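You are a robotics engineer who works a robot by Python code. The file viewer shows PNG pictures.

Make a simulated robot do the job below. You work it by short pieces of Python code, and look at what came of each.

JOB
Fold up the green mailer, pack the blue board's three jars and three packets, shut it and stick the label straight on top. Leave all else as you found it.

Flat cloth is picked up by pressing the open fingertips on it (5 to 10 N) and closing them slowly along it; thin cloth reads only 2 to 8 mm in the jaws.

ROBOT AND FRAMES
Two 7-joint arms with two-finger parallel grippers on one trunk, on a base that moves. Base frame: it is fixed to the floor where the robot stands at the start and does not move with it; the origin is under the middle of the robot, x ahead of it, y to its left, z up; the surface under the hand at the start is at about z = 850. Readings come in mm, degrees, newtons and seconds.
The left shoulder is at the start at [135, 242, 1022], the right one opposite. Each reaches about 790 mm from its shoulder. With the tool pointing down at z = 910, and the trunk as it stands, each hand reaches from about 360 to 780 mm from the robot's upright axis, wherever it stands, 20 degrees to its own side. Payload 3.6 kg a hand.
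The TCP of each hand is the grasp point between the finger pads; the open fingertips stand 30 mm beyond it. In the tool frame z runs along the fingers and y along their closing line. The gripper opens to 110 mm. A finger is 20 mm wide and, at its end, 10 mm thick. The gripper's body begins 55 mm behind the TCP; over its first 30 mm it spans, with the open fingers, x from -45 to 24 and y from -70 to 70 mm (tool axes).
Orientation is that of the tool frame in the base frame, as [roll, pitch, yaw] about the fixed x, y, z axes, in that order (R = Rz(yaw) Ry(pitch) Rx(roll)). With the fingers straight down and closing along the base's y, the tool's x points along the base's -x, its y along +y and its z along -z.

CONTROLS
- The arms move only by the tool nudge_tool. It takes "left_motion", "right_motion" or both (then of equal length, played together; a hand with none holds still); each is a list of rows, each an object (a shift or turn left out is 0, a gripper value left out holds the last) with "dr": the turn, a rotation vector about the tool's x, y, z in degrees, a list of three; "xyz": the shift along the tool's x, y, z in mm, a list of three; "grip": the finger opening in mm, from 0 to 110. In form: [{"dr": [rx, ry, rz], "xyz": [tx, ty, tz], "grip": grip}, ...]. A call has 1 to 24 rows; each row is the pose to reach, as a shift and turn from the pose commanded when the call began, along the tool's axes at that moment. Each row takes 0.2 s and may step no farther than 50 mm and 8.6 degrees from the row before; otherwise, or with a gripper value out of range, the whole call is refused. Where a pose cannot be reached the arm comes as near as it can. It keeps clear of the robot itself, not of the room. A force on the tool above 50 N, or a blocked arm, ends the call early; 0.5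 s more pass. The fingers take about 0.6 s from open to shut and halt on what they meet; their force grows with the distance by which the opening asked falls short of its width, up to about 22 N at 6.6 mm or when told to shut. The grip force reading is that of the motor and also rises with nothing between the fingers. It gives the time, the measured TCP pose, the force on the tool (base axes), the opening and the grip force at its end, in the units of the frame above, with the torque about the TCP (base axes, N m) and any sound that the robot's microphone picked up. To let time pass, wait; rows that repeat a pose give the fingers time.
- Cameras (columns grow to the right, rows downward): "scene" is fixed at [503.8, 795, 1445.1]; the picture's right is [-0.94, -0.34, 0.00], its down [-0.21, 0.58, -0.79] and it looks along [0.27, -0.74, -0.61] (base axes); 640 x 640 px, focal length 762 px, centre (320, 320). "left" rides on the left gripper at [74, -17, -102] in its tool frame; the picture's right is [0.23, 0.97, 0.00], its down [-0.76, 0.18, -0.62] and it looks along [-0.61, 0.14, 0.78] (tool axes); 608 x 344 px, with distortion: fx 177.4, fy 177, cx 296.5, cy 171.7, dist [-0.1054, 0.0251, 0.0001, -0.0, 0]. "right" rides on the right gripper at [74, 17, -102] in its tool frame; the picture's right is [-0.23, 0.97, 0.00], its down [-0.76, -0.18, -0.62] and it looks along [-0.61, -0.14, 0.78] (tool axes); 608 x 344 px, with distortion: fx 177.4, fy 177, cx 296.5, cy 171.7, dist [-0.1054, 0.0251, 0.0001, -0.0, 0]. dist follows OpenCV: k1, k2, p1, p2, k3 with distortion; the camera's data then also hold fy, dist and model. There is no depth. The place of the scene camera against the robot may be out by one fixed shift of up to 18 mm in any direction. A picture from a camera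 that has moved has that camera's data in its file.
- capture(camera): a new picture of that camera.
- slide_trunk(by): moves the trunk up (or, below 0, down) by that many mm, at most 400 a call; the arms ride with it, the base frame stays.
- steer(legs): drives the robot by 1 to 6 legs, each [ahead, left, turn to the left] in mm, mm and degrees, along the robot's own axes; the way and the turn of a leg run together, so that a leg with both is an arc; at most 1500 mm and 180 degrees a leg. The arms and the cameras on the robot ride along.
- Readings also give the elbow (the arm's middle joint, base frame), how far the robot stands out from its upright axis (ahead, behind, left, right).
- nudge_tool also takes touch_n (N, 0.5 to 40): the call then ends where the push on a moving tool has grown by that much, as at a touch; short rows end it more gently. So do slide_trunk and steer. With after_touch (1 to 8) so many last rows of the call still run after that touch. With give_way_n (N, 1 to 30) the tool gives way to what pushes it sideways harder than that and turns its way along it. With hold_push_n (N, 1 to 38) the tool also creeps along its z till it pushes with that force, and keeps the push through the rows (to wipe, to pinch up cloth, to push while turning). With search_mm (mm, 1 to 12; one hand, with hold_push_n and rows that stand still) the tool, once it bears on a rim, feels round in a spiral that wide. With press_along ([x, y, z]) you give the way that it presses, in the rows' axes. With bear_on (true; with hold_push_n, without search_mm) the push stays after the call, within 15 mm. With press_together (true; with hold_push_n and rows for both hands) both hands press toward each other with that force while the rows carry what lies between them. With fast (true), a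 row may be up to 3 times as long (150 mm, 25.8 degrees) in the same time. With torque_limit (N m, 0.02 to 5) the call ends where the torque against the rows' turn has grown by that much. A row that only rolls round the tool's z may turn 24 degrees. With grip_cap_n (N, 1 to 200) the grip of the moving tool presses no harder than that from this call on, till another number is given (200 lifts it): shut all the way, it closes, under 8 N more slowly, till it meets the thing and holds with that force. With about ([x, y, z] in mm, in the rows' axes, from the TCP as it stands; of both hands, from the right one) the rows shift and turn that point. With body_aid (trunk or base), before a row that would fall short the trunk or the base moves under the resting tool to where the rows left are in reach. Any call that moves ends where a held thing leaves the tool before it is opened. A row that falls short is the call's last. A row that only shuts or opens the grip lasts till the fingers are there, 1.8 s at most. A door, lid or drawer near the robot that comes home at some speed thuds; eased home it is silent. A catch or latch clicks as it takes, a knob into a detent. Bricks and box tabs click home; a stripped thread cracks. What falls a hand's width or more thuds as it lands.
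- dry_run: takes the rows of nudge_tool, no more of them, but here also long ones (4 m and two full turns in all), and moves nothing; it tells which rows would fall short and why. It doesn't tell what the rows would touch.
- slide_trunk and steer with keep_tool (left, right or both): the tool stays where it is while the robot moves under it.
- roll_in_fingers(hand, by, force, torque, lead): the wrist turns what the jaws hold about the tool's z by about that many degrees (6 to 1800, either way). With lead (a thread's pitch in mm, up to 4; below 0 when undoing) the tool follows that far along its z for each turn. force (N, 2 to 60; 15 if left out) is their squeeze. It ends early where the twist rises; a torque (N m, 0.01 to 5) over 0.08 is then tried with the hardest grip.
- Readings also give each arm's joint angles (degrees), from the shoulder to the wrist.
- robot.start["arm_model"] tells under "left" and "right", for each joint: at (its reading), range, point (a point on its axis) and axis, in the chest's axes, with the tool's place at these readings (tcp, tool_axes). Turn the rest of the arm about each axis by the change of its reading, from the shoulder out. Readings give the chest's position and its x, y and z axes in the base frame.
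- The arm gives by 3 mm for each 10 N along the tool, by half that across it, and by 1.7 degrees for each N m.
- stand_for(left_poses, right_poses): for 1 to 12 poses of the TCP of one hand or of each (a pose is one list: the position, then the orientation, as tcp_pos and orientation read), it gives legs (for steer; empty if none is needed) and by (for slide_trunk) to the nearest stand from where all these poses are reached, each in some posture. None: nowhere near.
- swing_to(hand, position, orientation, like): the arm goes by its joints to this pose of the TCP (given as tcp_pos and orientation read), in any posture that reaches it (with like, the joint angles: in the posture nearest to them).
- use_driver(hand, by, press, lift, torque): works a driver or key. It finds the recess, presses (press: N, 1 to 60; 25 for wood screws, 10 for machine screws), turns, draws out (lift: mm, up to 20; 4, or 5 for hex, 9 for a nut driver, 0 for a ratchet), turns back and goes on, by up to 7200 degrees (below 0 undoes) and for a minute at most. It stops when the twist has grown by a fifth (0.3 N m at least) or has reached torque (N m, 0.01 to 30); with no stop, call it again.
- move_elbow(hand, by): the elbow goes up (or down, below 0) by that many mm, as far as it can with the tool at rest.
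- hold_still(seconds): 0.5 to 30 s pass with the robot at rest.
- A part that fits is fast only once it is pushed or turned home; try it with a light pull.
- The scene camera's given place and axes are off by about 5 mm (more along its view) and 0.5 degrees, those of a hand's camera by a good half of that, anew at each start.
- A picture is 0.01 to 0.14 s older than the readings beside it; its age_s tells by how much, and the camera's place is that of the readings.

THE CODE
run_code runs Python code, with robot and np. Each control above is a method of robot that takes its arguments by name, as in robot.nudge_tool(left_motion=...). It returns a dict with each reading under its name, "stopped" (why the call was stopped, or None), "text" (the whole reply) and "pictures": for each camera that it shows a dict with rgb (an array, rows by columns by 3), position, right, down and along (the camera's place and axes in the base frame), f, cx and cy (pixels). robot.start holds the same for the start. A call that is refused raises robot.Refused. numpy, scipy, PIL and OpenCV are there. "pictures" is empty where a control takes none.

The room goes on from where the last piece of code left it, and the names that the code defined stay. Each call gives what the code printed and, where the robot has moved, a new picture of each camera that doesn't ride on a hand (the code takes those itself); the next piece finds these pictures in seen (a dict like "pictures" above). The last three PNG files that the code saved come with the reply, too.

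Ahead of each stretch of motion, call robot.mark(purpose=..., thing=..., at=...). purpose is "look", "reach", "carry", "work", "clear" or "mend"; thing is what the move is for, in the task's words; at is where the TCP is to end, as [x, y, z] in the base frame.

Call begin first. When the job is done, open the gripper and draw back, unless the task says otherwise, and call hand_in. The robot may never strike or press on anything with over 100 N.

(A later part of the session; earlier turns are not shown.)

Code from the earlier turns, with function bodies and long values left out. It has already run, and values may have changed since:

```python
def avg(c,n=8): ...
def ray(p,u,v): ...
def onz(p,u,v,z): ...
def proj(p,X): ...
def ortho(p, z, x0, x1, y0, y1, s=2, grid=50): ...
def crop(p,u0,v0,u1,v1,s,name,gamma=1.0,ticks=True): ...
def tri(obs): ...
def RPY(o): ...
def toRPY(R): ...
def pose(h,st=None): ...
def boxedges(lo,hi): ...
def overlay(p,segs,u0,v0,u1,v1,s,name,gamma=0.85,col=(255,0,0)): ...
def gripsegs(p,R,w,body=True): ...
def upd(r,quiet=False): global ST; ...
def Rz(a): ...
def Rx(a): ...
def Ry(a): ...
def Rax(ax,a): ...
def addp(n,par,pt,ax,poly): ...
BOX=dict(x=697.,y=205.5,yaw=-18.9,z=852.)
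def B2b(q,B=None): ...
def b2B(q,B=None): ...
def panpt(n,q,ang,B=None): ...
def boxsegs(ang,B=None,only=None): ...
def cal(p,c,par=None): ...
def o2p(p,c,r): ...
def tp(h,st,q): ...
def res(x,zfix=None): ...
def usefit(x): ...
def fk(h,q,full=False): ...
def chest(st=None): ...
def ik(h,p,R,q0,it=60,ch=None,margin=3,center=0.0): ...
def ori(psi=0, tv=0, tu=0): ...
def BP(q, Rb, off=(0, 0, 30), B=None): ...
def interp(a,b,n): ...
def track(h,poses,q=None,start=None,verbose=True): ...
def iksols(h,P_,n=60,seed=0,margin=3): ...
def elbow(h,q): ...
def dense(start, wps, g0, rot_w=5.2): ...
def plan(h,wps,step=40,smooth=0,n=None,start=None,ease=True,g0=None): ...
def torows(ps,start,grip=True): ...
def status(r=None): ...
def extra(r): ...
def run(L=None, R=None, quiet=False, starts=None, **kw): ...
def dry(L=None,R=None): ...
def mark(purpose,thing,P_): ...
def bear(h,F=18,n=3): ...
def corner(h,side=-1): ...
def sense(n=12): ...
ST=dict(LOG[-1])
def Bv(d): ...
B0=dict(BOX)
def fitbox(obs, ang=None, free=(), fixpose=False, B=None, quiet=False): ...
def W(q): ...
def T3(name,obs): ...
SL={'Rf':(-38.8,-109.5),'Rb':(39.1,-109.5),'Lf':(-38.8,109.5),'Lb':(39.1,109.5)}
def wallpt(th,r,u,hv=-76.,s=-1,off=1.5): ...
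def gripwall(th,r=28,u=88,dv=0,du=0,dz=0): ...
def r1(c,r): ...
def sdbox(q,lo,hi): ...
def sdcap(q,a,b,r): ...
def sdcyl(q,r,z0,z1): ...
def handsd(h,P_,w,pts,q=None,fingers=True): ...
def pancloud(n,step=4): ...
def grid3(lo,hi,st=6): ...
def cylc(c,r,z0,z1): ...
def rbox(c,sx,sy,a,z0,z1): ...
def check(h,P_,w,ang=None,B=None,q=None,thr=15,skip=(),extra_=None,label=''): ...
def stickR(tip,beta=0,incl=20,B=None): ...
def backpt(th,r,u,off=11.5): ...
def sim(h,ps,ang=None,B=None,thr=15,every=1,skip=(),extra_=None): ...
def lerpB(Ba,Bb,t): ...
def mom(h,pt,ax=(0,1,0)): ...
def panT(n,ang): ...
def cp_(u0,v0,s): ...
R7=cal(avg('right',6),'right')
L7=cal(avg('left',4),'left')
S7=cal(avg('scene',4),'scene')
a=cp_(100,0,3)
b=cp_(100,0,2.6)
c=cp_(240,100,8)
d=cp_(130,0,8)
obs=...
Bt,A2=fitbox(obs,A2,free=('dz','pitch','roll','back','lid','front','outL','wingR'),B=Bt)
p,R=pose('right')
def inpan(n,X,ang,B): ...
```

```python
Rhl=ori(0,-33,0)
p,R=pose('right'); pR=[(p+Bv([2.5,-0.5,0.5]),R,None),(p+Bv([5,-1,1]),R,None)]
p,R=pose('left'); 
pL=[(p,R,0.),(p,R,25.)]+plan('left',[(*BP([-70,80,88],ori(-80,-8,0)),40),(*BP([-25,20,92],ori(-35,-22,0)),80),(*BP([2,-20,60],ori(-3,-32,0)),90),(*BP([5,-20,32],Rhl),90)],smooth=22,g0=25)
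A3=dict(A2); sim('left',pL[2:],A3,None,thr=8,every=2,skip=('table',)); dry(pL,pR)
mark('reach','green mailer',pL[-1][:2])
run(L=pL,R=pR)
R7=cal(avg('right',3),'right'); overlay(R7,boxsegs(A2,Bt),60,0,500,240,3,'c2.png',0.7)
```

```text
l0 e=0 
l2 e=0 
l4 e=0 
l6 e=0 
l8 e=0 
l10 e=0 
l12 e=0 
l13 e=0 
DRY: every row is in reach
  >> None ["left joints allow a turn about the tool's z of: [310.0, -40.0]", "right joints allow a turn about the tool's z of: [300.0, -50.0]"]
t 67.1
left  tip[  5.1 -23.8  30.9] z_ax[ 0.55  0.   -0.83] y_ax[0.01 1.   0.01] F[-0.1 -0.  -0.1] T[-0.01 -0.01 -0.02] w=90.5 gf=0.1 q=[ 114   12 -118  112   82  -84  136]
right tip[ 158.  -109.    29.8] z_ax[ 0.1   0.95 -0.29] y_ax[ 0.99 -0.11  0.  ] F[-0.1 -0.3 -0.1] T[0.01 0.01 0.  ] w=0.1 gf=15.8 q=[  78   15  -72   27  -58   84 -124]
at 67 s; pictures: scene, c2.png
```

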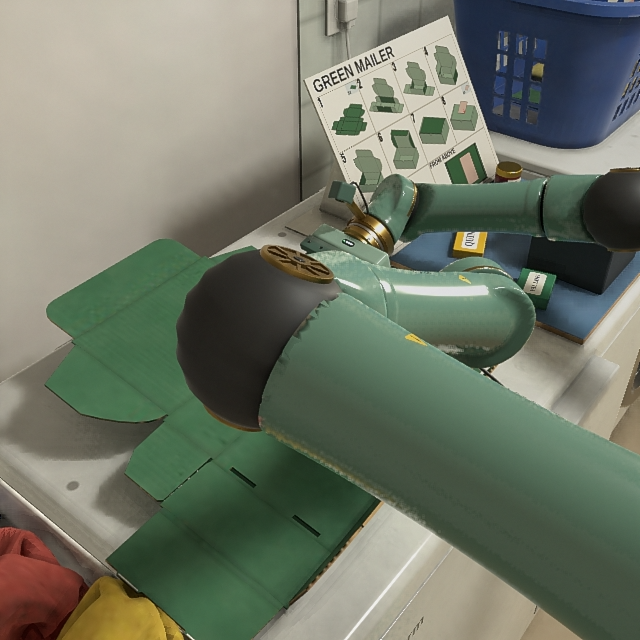

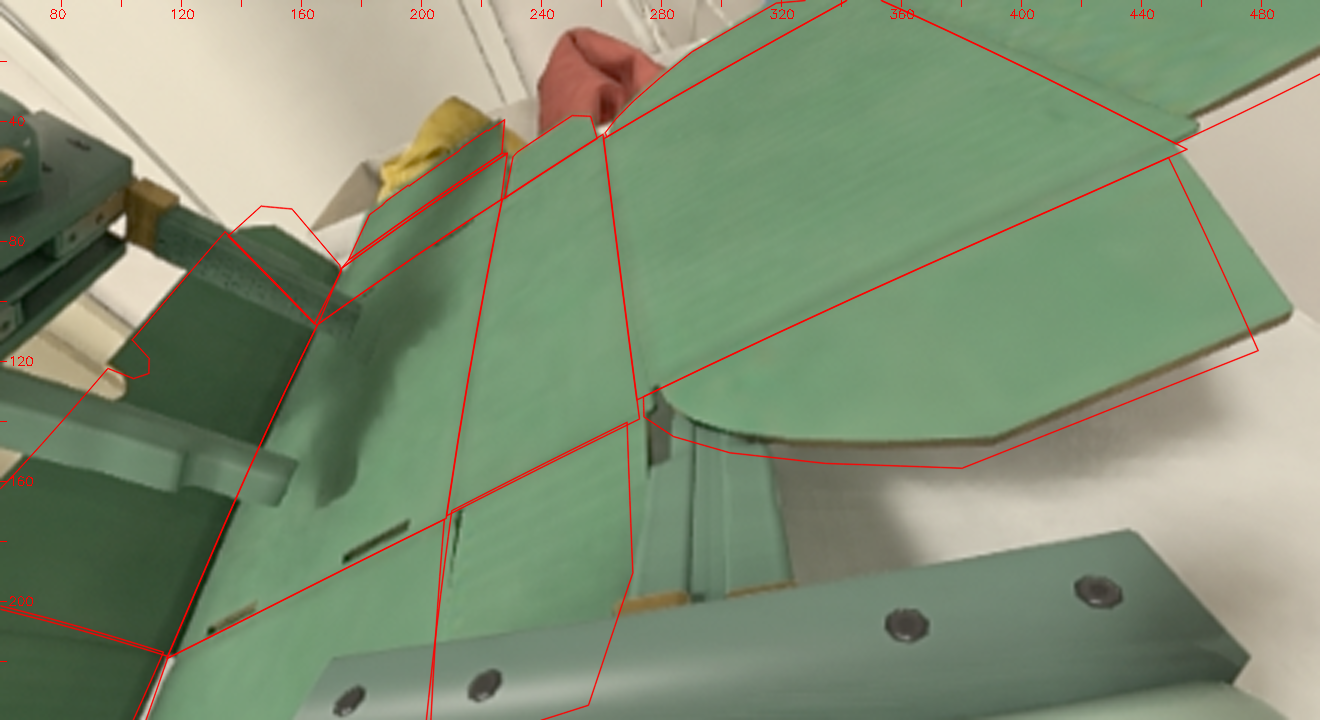

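```python
p,R=pose('right'); pR=plan('right',[(p+Bv([-3,2,1]),R)],n=6)
pL=plan('left',[BP([6,-22,5.0],Rhl)],n=6)
mark('work','green mailer',pL[-1][:2])
run(L=pL,R=pR)
bear('left',24,2)
R7=cal(avg('right',3),'right'); A3=dict(front=77,back=32); overlay(R7,boxsegs(A3),60,0,500,240,3,'c2.png',0.7)
```

```text
>> None ["left joints allow a turn about the tool's z of: [320.0, -40.0]", "right joints allow a turn about the tool's z of: [300.0, -50.0]"]
t 68.5
left  tip[  6.6 -22.9  11.2] z_ax[ 0.55 -0.   -0.83] y_ax[ 0.  1. -0.] F[-0.2  0.2 15.4] T[ 0.15 -0.11 -0.05] w=90.3 gf=0.1 q=[ 112   11 -119  111   79  -84  137]
right tip[ 154.  -108.1   28.4] z_ax[ 0.11  0.95 -0.29] y_ax[ 0.99 -0.11  0.  ] F[ 1.  -2.5 -5. ] T[-0.04 -0.02  0.02] w=0.1 gf=15.3 q=[  77   16  -72   30  -58   82 -123]
  >> None ["left joints allow a turn about the tool's z of: [320.0, -40.0]"]
left  tip[  5.8 -22.7   8.4] z_ax[ 0.55  0.   -0.83] y_ax[-0.  1. -0.] F[ 1.7  1.6 18. ] T[ 0.16 -0.18 -0.04] w=90.3 gf=0.0 q=[ 111   11 -120  111   79  -84  138]
right tip[ 154.7 -107.4   28.1] z_ax[ 0.11  0.95 -0.29] y_ax[ 0.99 -0.11  0.  ] F[-1.5 -1.9 -6.5] T[-0.11 -0.04  0.08] w=0.1 gf=15.8 q=[  77   16  -72   30  -58   82 -123]
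at 69 s; pictures: scene, c2.png
```

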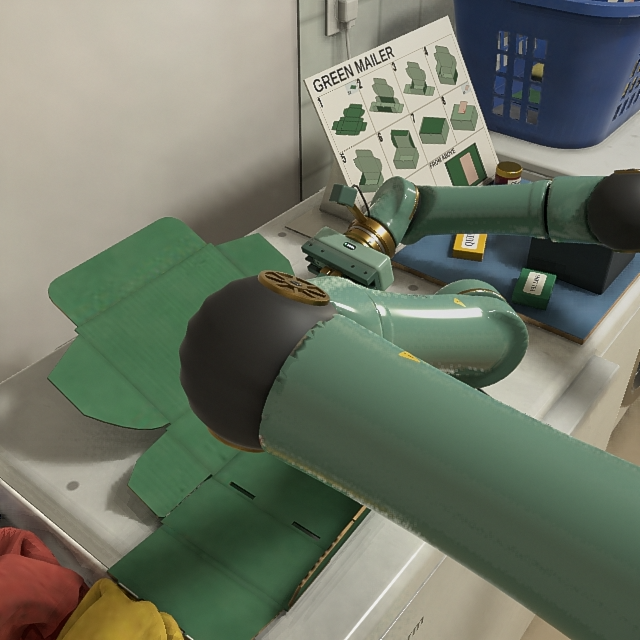

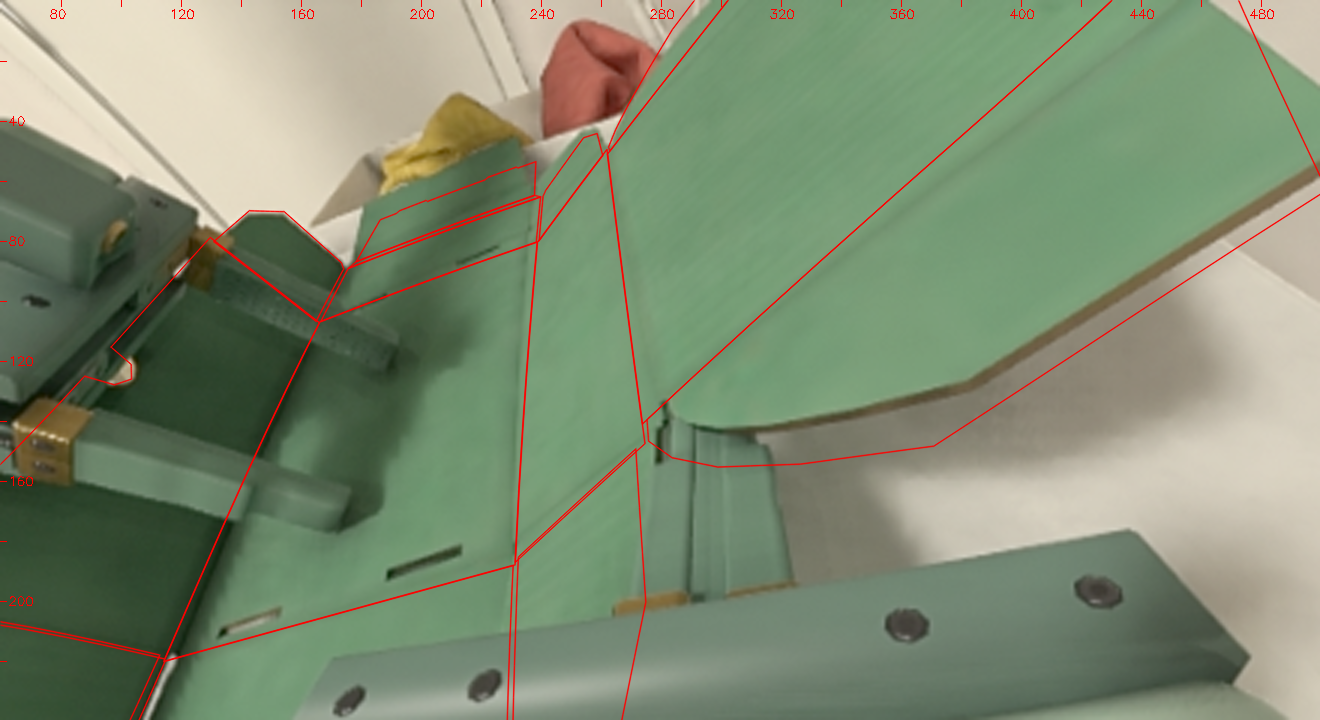

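```python
R7=cal(avg('right',5),'right'); L7=cal(avg('left',4),'left'); S7=cal(avg('scene',4),'scene')
crop(R7,240,100,360,220,6,'c2.png',0.7); crop(S7,0,440,320,640,4,'c3.png',0.7); crop(L7,0,0,608,260,2.4,'c1.png',0.7)
```

```text
at 69 s; pictures: c2.png, c3.png, c1.png
```

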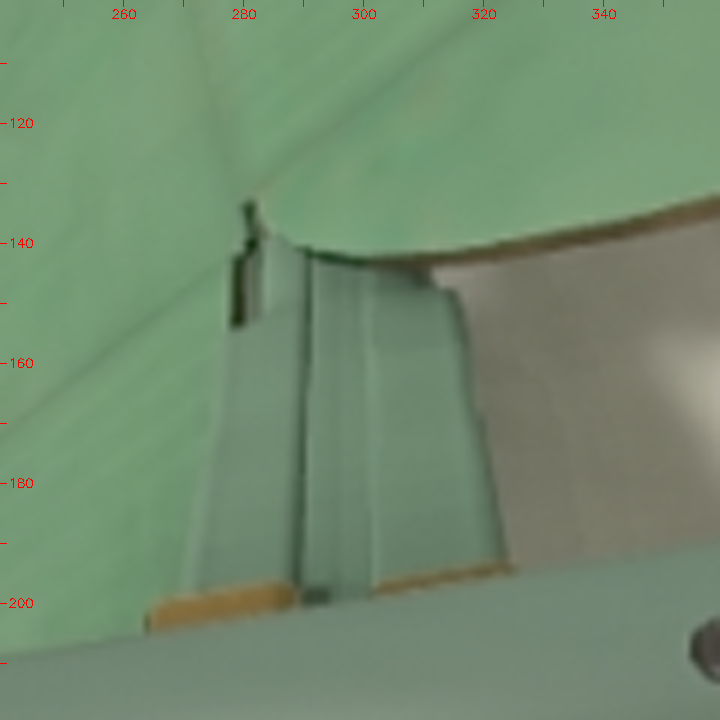

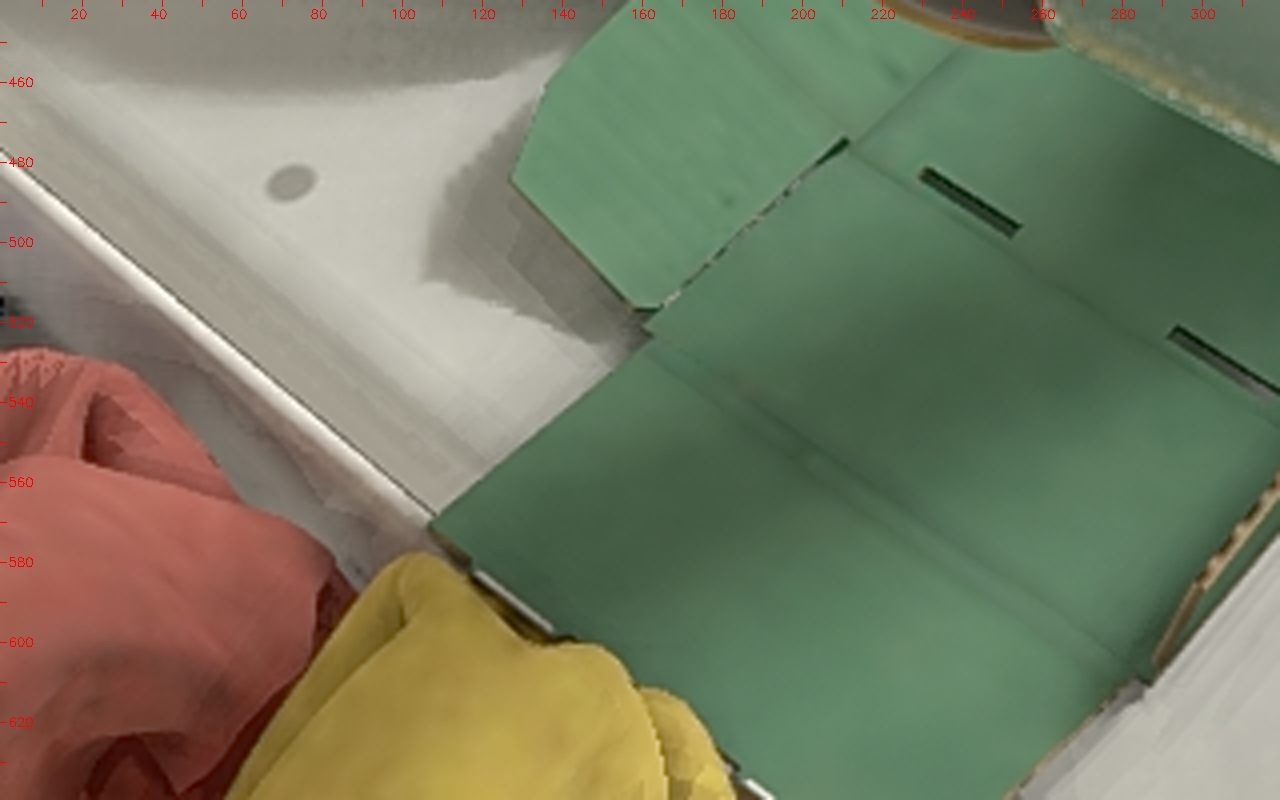

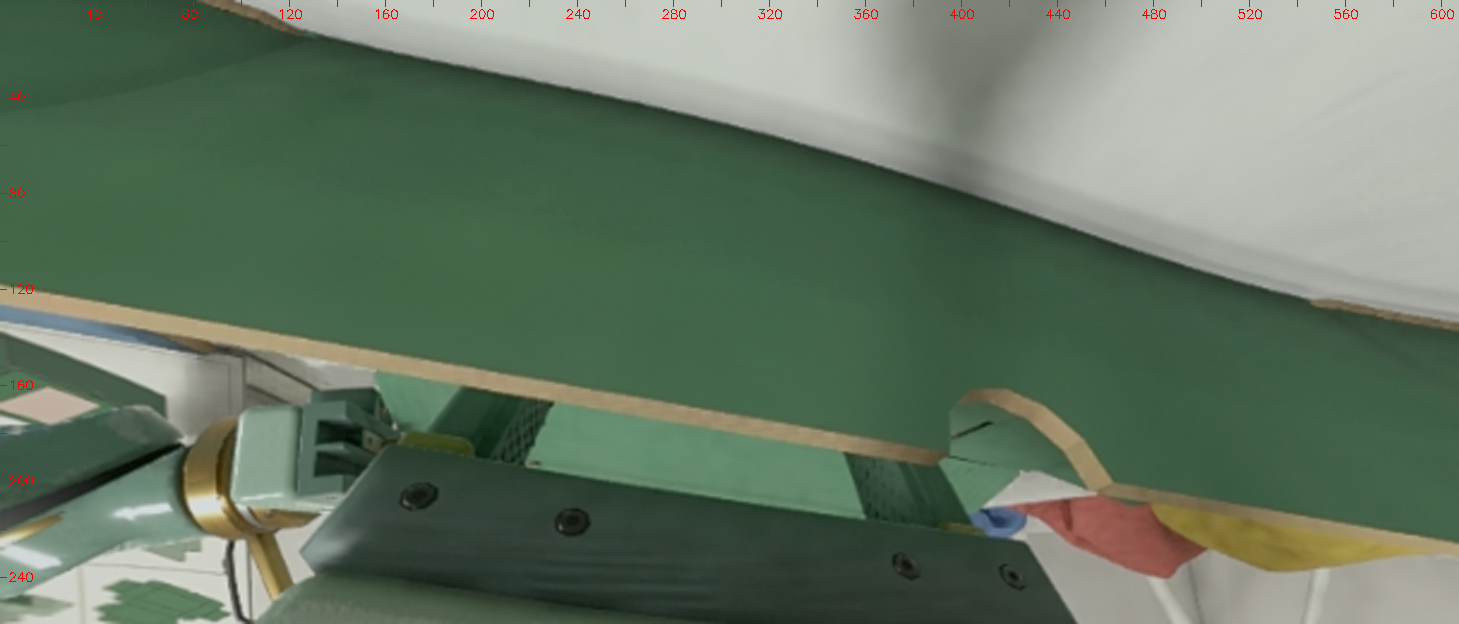

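```python
a=cp_(60,0,3); c=cp_(240,100,6); d=cp_(0,440,4)
obs=[(R7,'base',SL['Rb'],a(424,562)),(R7,'base',SL['Rf'],a(249,622)),(R7,'lid',(143.7,-105.8),c(249,202)),(R7,'back',(143.7,-113),c(232,255)),(R7,'wingR',(206,-163.7),a(972,380)),
(S7,'base',SL['Lb'],d(970,202)),(S7,'base',(76.5,113.3),d(848,142)),(S7,'bearL',(123.7,183),d(511,180)),(S7,'outL',(75,184.7),d(642,328)),(S7,'outL',(-75,184.7),d(1148,682)),(S7,'inL',(68,257),d(430,522)),(S7,'wingL',(258.8,163.6),(48.5,376.5))]
Bt,A3=fitbox(obs,dict(front=70,back=20,pitch=-2),free=('pitch','roll','back','lid','outL','wingR'))
p,R=pose('right')
for q in([10,9,30],[10,-9,30],[11,15,5],[11,-15,5]): print(q,inpan('lid',p+R@q,A3,Bt))
BOX.update(Bt); print('W of blank',W([Bt['x'],Bt['y'],Bt['z']]),Bt['yaw']-B0['yaw']); status()
```

```text
{'x': 666.4, 'y': 271.2, 'yaw': -16.3, 'z': 852.6} {'pitch': -2.2, 'roll': -0.8, 'back': 25.8, 'lid': -1.0, 'outL': 5.0, 'wingR': 7.7} res [-0.3  0.6  0.  -0.2 -0.4 -0.2  3.5 -3.2 -0.6  0.3  0.1 -0.  -0.2 -0.8  0.2  0.6  0.9 -3.  -0.3 -2.9 -0.6  3.3  0.1  0.2]
[10, 9, 30] [ 163.58 -109.62  -11.49]
[10, -9, 30] [ 147.64 -107.36   -3.43]
[11, 15, 5] [ 169.85 -133.89   -5.71]
[11, -15, 5] [ 143.29 -130.14    7.73]
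W of blank [-49.8  50.1   0. ] 2.5292561474545145
left  tip[  1.7 -24.    8.4] z_ax[ 0.55 -0.01 -0.83] y_ax[ 0.01  1.   -0.  ] F[ 1.7  1.5 18. ] T[ 0.16 -0.18 -0.04] w=90.3 gf=0.0 q=[ 111   11 -120  111   79  -84  138]
right tip[ 149.4 -110.9   28.1] z_ax[ 0.12  0.95 -0.29] y_ax[ 0.99 -0.13  0.  ] F[-1.5 -1.9 -6.5] T[-0.11 -0.04  0.08] w=0.1 gf=15.8 q=[  77   16  -72   30  -58   82 -123]
at 69 s; pictures: none, as the robot has not moved
```

```python
wps=[stickR(backpt(th,r,u,off),be,inc) for th,r,u,off,be,inc in[(38,79,-108,13.5,-6,17),(50,82,-104,14,-5,17),(62,83,-102,13.5,-3,17),(75,83,-101,12.5,-1,17),(90,82,-101,11,0,17),(104,81,-101,13,0,17),(117,80,-101,15,0,17)]]
pR=plan('right',wps,step=13)
for w,th in zip(wps,(38,50,62,75,90,104,117)):
    q,e=ik('right',*w,ST['right_joint angles']); check('right',w,0,{'front':72,'back':th},None,q,thr=12,label=f'{th} e={e:.0f}')
dry(R=pR); mark('work','green mailer',pR[-1][:2])
run(R=pR); print(W(ST['right_elbow']),mom('right',[76,-100,-1.3]))
R7=cal(avg('right',3),'right'); A3=dict(front=72,back=117); overlay(R7,boxsegs(A3),0,0,608,260,2.4,'c2.png',0.7)
```

```text
38 e=0 wingR/fing:-3 lid/fing:1 bearR/fing:2 back/fing:7
50 e=0 wingR/fing:-6 lid/fing:1 bearR/fing:6 back/fing:9
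62 e=0 wingR/fing:-7 lid/fing:1 bearR/fing:8 back/fing:9 wingR/brack:11
75 e=0 wingR/fing:-7 lid/fing:0 back/fing:6 bearR/fing:10 wingR/brack:10
90 e=0 wingR/fing:-4 lid/fing:1 back/fing:4 bearR/fing:9 wingR/brack:9
104 e=0 wingR/fing:-2 lid/fing:1 back/fing:5 wingR/brack:9 bearR/fing:11
117 e=0 wingR/fing:0 lid/fing:2 back/fing:7
DRY: every row is in reach
  >> None ["right joints allow a turn about the tool's z of: [320.0, -70.0]"]
t 72.1
left  tip[ -1.  -24.2   6. ] z_ax[ 0.55 -0.01 -0.83] y_ax[0.01 1.   0.  ] F[-3.4  1.9 23.4] T[ 0.18 -0.06  0.09] w=90.3 gf=0.0 q=[ 111   11 -120  111   78  -84  138]
right tip[  53.7 -100.6   81. ] z_ax[ 0.    0.96 -0.29] y_ax[ 1. -0.  0.] F[ 2.6 -0.7 -0.7] T[-0.03 -0.02 -0.06] w=0.1 gf=15.7 q=[  74   36  -73   74  -56   66 -103]
[-229.8 -404.8  180.2] 0.20255601462841213
at 72 s; pictures: scene, c2.png
```

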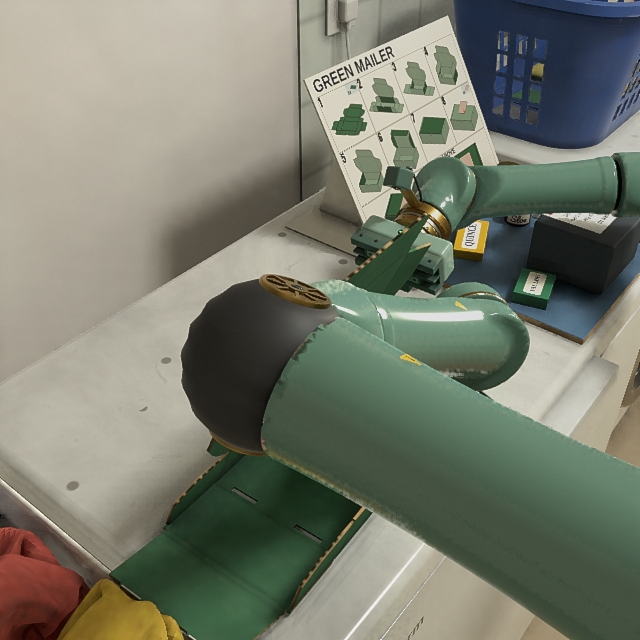

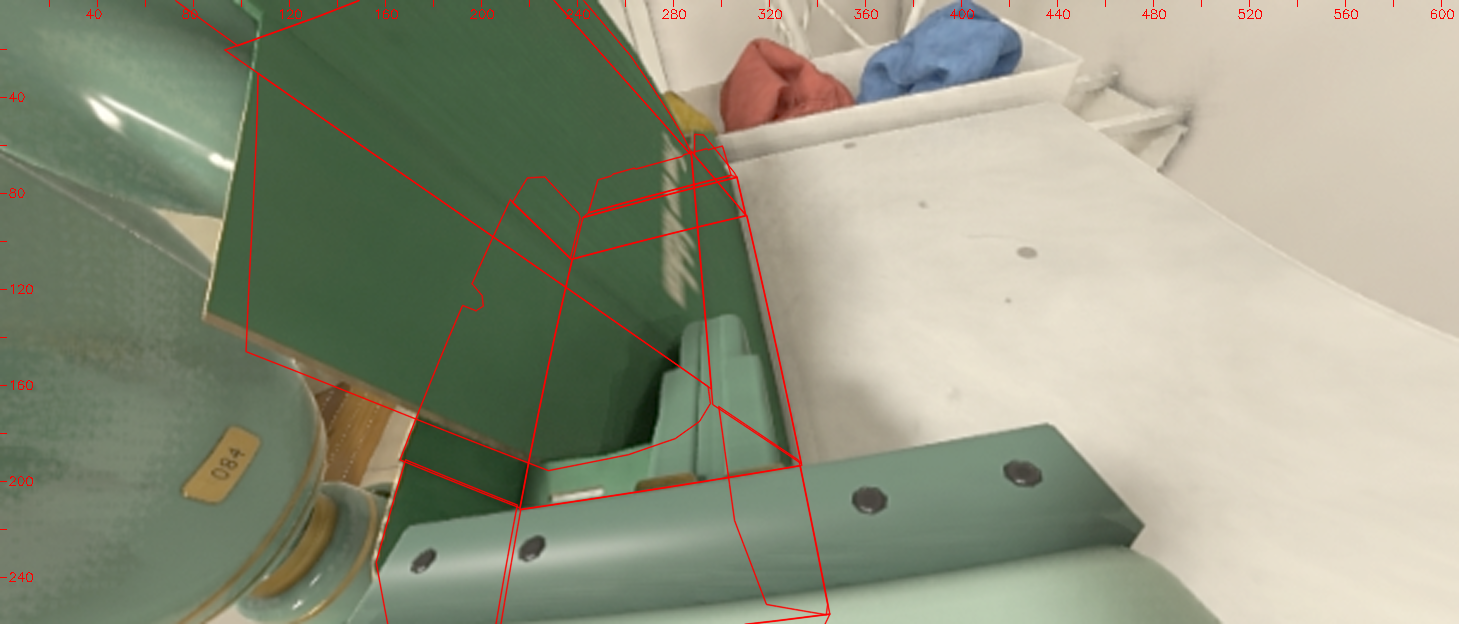

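```python
sh=Bv([-2.5,0,0]); BOX['x']+=sh[0]; BOX['y']+=sh[1]
p,R=pose('left'); e0=b2B(p+R@[10,0,30]); print(e0)
edge=(10,0,30)
LA=[(*BP(e0,ori(0,-l,0),edge),None) for l in(38,43,46)]
RA=[(*stickR(backpt(th,r,-101,15),0,inc),None) for th,r,inc in((121,79,18),(125,78,20),(129,77,21))]
LB=plan('left',[(*BP([-45,-15,62],ori(0,-44,0)),80),(*BP([-88,20,92],ori(0,-38,0)),60),(*BP([-105,190,92],ori(0,-28,0)),40)],start=LA[-1][:2],smooth=18,step=42)
ql=np.array(ST['left_joint angles'])
for i,w in enumerate(LA+LB):
    ql,e=ik('left',*w[:2],ql,center=0.1); check('left',w,w[2] or 90,{'front':73,'back':[121,125,129][min(i,2)]},None,ql,thr=10,skip=('base','table'),label=f'L{i} e={e:.0f} {np.round(ql)}')
check('left',LB[-1],40,{'front':73,'back':155},None,ql,thr=25,label='end')
qr=np.array(ST['right_joint angles'])
for th,inc in((129,21),(140,26),(155,28)):
    w=stickR(backpt(th,76,-101,15),0,inc); qr,e=ik('right',*w,qr,center=0.1); check('right',w,0,{'front':73,'back':th},None,qr,thr=30,label=f'R{th} e={e:.0f}')
dry(LA+LB,RA)
```

```text
[ -6.88 -24.06   0.49]
L0 e=0 [ 109.   10. -120.  112.   75.  -89.  145.] 
L1 e=0 [ 107.    9. -121.  114.   71.  -95.  151.] tuck/fore:2 front/body:8
L2 e=0 [ 105.    9. -120.  115.   68.  -99.  154.] tuck/fore:-8 front/body:2
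L3 e=0 [ 106.   11. -118.  119.   72. -103.  155.] tuck/fore:4 front/body:6
L4 e=0 [ 109.   12. -114.  125.   80. -108.  158.] 
L5 e=0 [ 113.   15. -111.  132.   87. -110.  160.] 
L6 e=0 [ 116.   20. -109.  138.   92. -110.  159.] 
L7 e=7 [ 118.   27. -110.  141.   93. -105.  153.] 
L8 e=21 [ 123.   34. -115.  141.   94.  -96.  142.] 
L9 e=30 [ 131.   41. -122.  141.   94.  -86.  130.] 
L10 e=35 [ 139.   49. -132.  141.   95.  -78.  116.] 
L11 e=35 [ 146.   51. -140.  141.   94.  -71.  110.] 
end wingL/fing:18
R129 e=0 lid/fing:1 wingR/fing:1 back/fing:5 bearR/fing:10 wingR/body:10 wingR/brack:23
R140 e=0 lid/fing:1 wingR/fing:1 back/fing:6 bearR/fing:11 wingR/body:13 wingR/brack:27
R155 e=0 lid/fing:2 wingR/fing:2 back/fing:7 bearR/fing:10 wingR/body:23
DRY: left hand would fall short: row 9, 10, 11, 12 (row 9: joint 4 at its end (1 is at the shoulder); short by 27.0 mm and 1.0 degrees; the last pose is in reach with the trunk moved by 100.0 mm; with body_aid the robot looks for a place from which the rows are in reach)
at 72 s; pictures: scene
```

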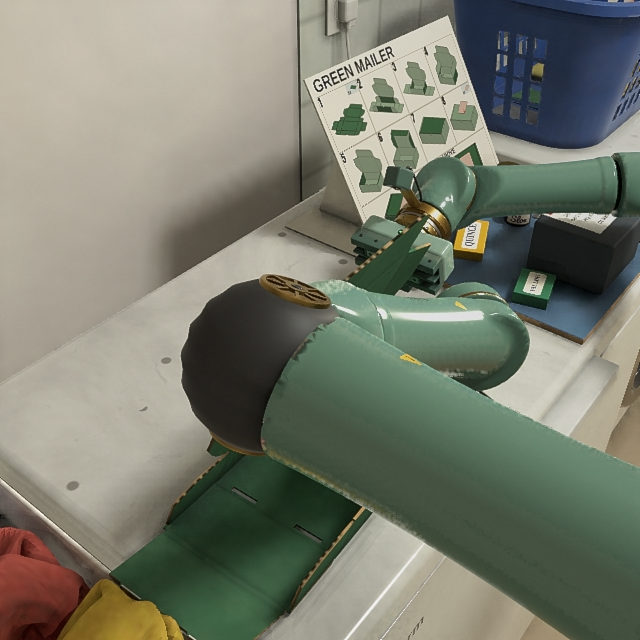

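```python
LA=[(*BP(e0,ori(0,-l,0),edge),None) for l in(38,43)]
RA=[(*stickR(backpt(th,r,-101,15),0,inc),None) for th,r,inc in((121,79,18),(125,78,20),(126,78,20))]
LB=plan('left',[(*BP([-45,-15,64],ori(0,-40,0)),80),(*BP([-72,30,88],ori(0,-29,0)),60),(*BP([-75,130,88],ori(0,-17,0)),45),(*BP([-65,222,88],ori(0,-4,0)),40)],start=LA[-1][:2],smooth=18,step=42)
ql=np.array(ST['left_joint angles'])
for i,w in enumerate(LA+LB):
    ql,e=ik('left',*w[:2],ql,center=0.1); check('left',w,w[2] or 90,{'front':73,'back':[121,125,126][min(i,2)]},None,ql,thr=10,skip=('base','table'),label=f'L{i} e={e:.0f} {np.round(ql)}')
check('left',LB[-1],40,{'front':73,'back':155},None,ql,thr=25,label='end')
r=dry(LA+LB,RA)
```

```text
L0 e=0 [ 109.   10. -120.  112.   75.  -89.  145.] 
L1 e=0 [ 107.    9. -121.  114.   71.  -95.  151.] tuck/fore:2 front/body:8
L2 e=0 [ 109.   11. -118.  118.   75.  -98.  152.] 
L3 e=0 [ 113.   13. -114.  125.   83. -101.  153.] 
L4 e=0 [ 116.   19. -111.  130.   91. -100.  148.] 
L5 e=0 [ 118.   28. -108.  133.   97.  -97.  140.] tuck/bump:5
L6 e=0 [ 118.   38. -108.  134.  101.  -95.  130.] tuck/bump:-5
L7 e=0 [ 117.   47. -107.  134.  106.  -94.  119.] tuck/bump:-5 tuck/body:6
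L8 e=0 [ 117.   54. -106.  131.  112.  -95.  107.] tuck/body:-3
L9 e=0 [ 117.   60. -106.  126.  120.  -98.   97.] 
L10 e=0 [ 117.   62. -106.  123.  123.  -99.   93.] 
end 
DRY: every row is in reach
at 72 s; pictures: scene
```

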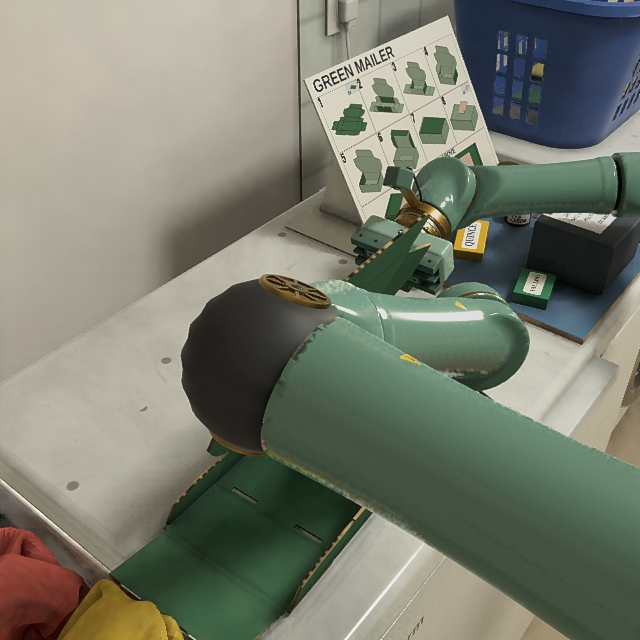

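```python
LB=plan('left',[(*BP([-47,-15,62],ori(0,-40,0)),80),(*BP([-80,30,80],ori(0,-31,0)),60),(*BP([-86,130,80],ori(0,-22,0)),45),(*BP([-86,185,80],ori(0,-14,0)),40),(*BP([-72,228,84],ori(0,-5,0)),40)],start=LA[-1][:2],smooth=14,step=42)
ql=np.array(ST['left_joint angles']); 
for i,w in enumerate(LA+LB):
    ql,e=ik('left',*w[:2],ql,center=0.1); check('left',w,w[2] or 90,{'front':73,'back':[121,125,126][min(i,2)]},None,ql,thr=10,skip=('base','table'),label=f'L{i} e={e:.0f} {np.round(ql)}')
r=dry(LA+LB,RA)
if 'every row' in r['text']:
    mark('clear','green mailer',LB[-1][:2]); run(L=LA+LB,R=RA); print(mom('right',[76,-100,-1.3]))
    S7=cal(avg('scene',3),'scene'); overlay(S7,boxsegs({'front':73,'back':126}),60,150,560,640,2.4,'c1.png',0.7)
    R7=cal(avg('right',3),'right'); overlay(R7,boxsegs({'front':73,'back':126}),0,0,608,260,2.4,'c2.png',0.7)
```

```text
L0 e=0 [ 109.   10. -120.  112.   75.  -89.  145.] 
L1 e=0 [ 107.    9. -121.  114.   71.  -95.  151.] tuck/fore:2 front/body:8
L2 e=0 [ 109.   11. -118.  119.   75.  -98.  152.] 
L3 e=0 [ 113.   13. -114.  125.   83. -102.  154.] 
L4 e=0 [ 116.   19. -112.  131.   90. -101.  151.] 
L5 e=0 [ 117.   28. -110.  136.   94.  -98.  145.] 
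L6 e=0 [ 117.   38. -110.  139.   95.  -96.  135.] 
L7 e=0 [ 117.   48. -109.  140.   99.  -95.  124.] 
L8 e=0 [ 117.   57. -108.  137.  105.  -94.  111.] 
L9 e=0 [ 118.   63. -108.  130.  116.  -96.   98.] 
L10 e=0 [ 118.   64. -107.  126.  120.  -98.   93.] 
DRY: every row is in reach
  >> None ["left joints allow a turn about the tool's z of: [270.0, -90.0]", "right joints allow a turn about the tool's z of: [320.0, -80.0]"]
t 75.3
left  tip[-70.3 228.4  72.7] z_ax[ 0.08 -0.   -1.  ] y_ax[-0.    1.   -0.01] F[0.  0.3 0.1] T[-0.01 -0.01 -0.01] w=40.7 gf=0.1 q=[ 125   62 -118  125  118  -91   90]
right tip[  42.5 -100.4   70.1] z_ax[ 0.    0.94 -0.35] y_ax[ 1.   -0.01 -0.  ] F[ 0.7 -0.3  1.7] T[ 0.05 -0.04 -0.03] w=0.1 gf=15.8 q=[ 74  39 -75  80 -58  63 -98]
0.0790409376175393
at 75 s; pictures: scene, c1.png, c2.png
```

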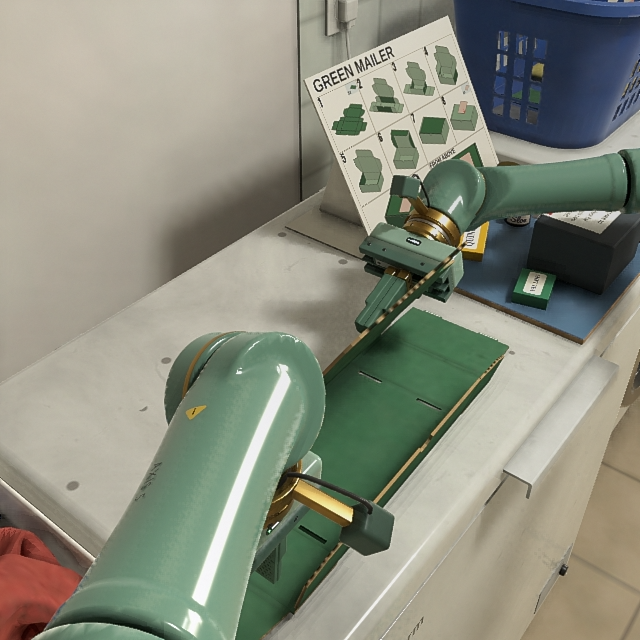

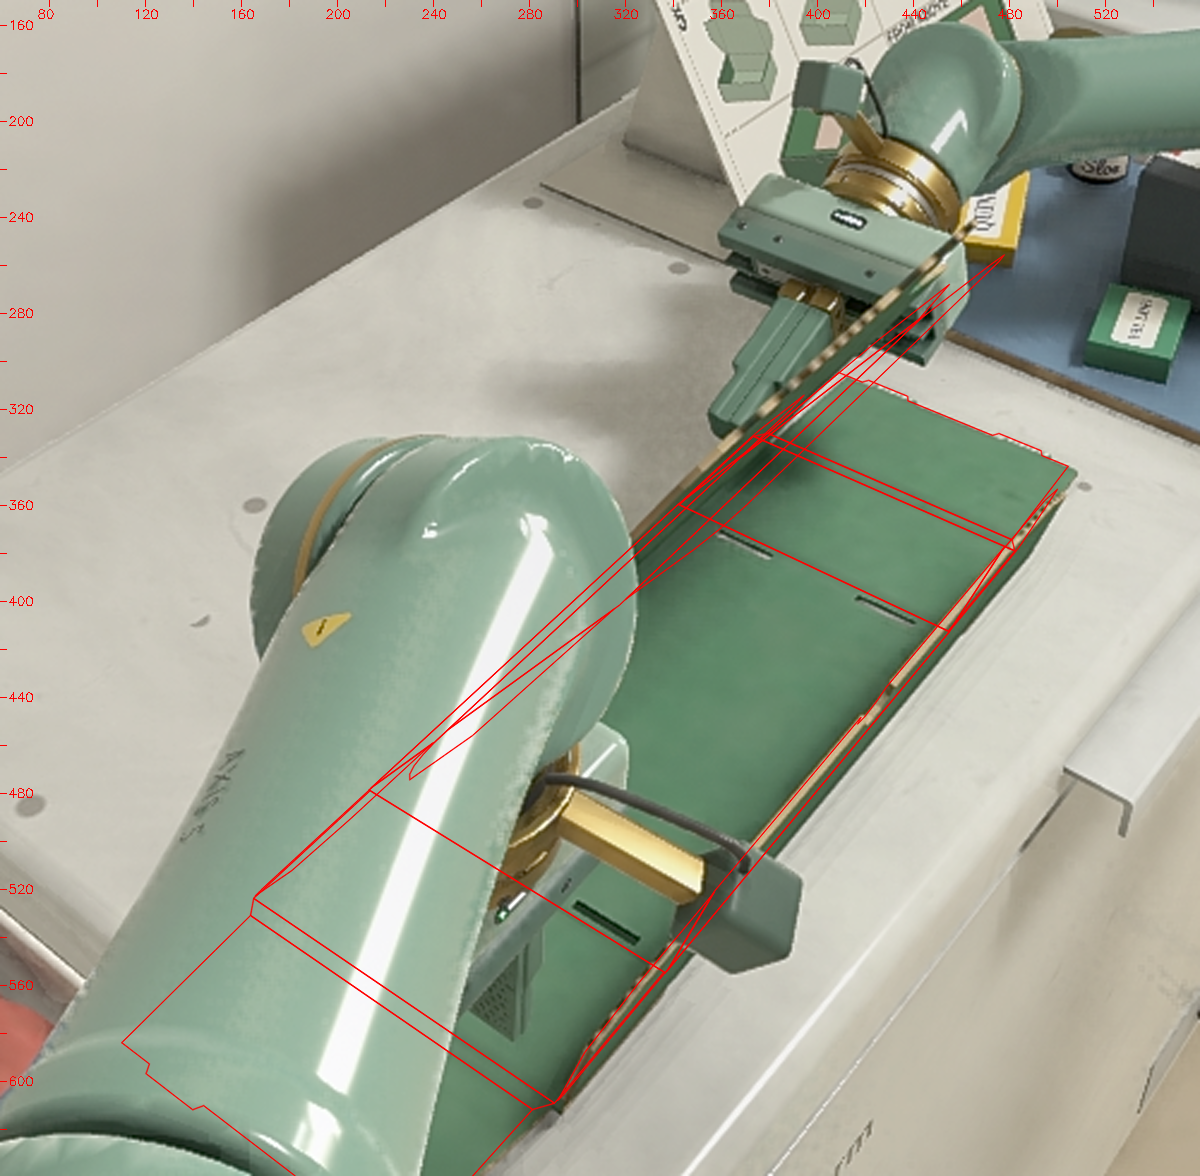

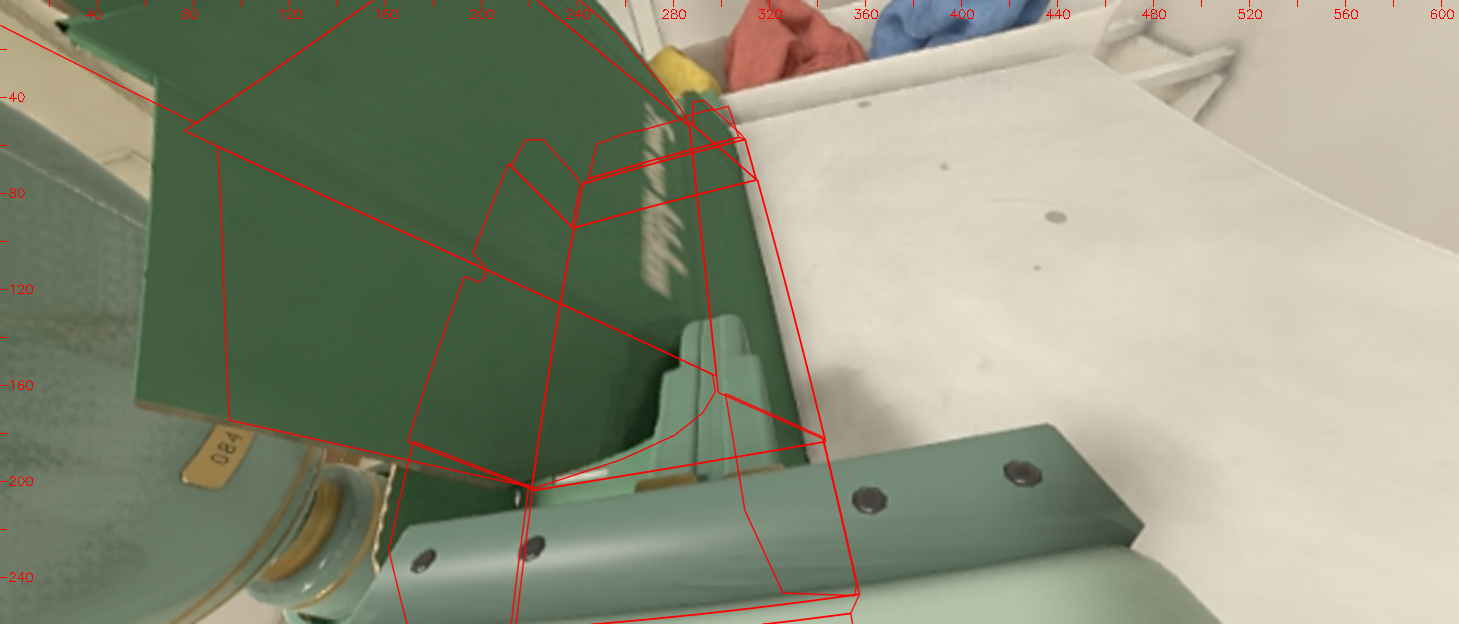

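```python
sh=Bv([-4,0,0]); BOX['x']+=sh[0]; BOX['y']+=sh[1]
RB=[(*stickR(backpt(th,r,-100,15),0,inc),None) for th,r,inc in((128,74,22),(134,74,24),(140,74,25),(145,74,26),(149,74,27),(153,74,28),(155,74,28))]
mark('work','green mailer',RB[-1][:2]); run(R=RB,touch_n=14); print(mom('right',[76,-100,-1.3]),W(ST['right_elbow']))
S7=cal(avg('scene',3),'scene'); overlay(S7,boxsegs({'front':73,'back':152}),160,250,600,640,2.8,'c1.png',0.7)
R7=cal(avg('right',3),'right'); overlay(R7,boxsegs({'front':73,'back':152}),0,0,608,260,2.4,'c2.png',0.7)
```

```text
>> stopped in row 7 (right hand): the force on the tool changed by as much as was asked; the commanded pose now lies on the row's line, as far along as the tool got ["right joints allow a turn about the tool's z of: [310.0, -80.0]", "stopped in row 7 (right hand): the force on the tool changed by as much as was asked; the commanded pose now lies on the row's line, as far along as the tool got"]
t 77.7
left  tip[-65.8 228.6  73.9] z_ax[ 0.08 -0.   -1.  ] y_ax[-0.    1.   -0.01] F[-0.8  0.2  0.6] T[-0.01  0.01  0.05] w=40.7 gf=0.0 q=[ 125   62 -118  125  118  -91   90]
right tip[  19.4 -100.7   53. ] z_ax[-0.    0.89 -0.46] y_ax[1. 0. 0.] F[-1.7  0.4  6.7] T[0.14 0.13 0.08] w=0.1 gf=15.7 q=[ 76  42 -79  89 -64  57 -88]
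0.3971267807776858 [-240.6 -430.9  195.2]
at 78 s; pictures: scene, c1.png, c2.png
```

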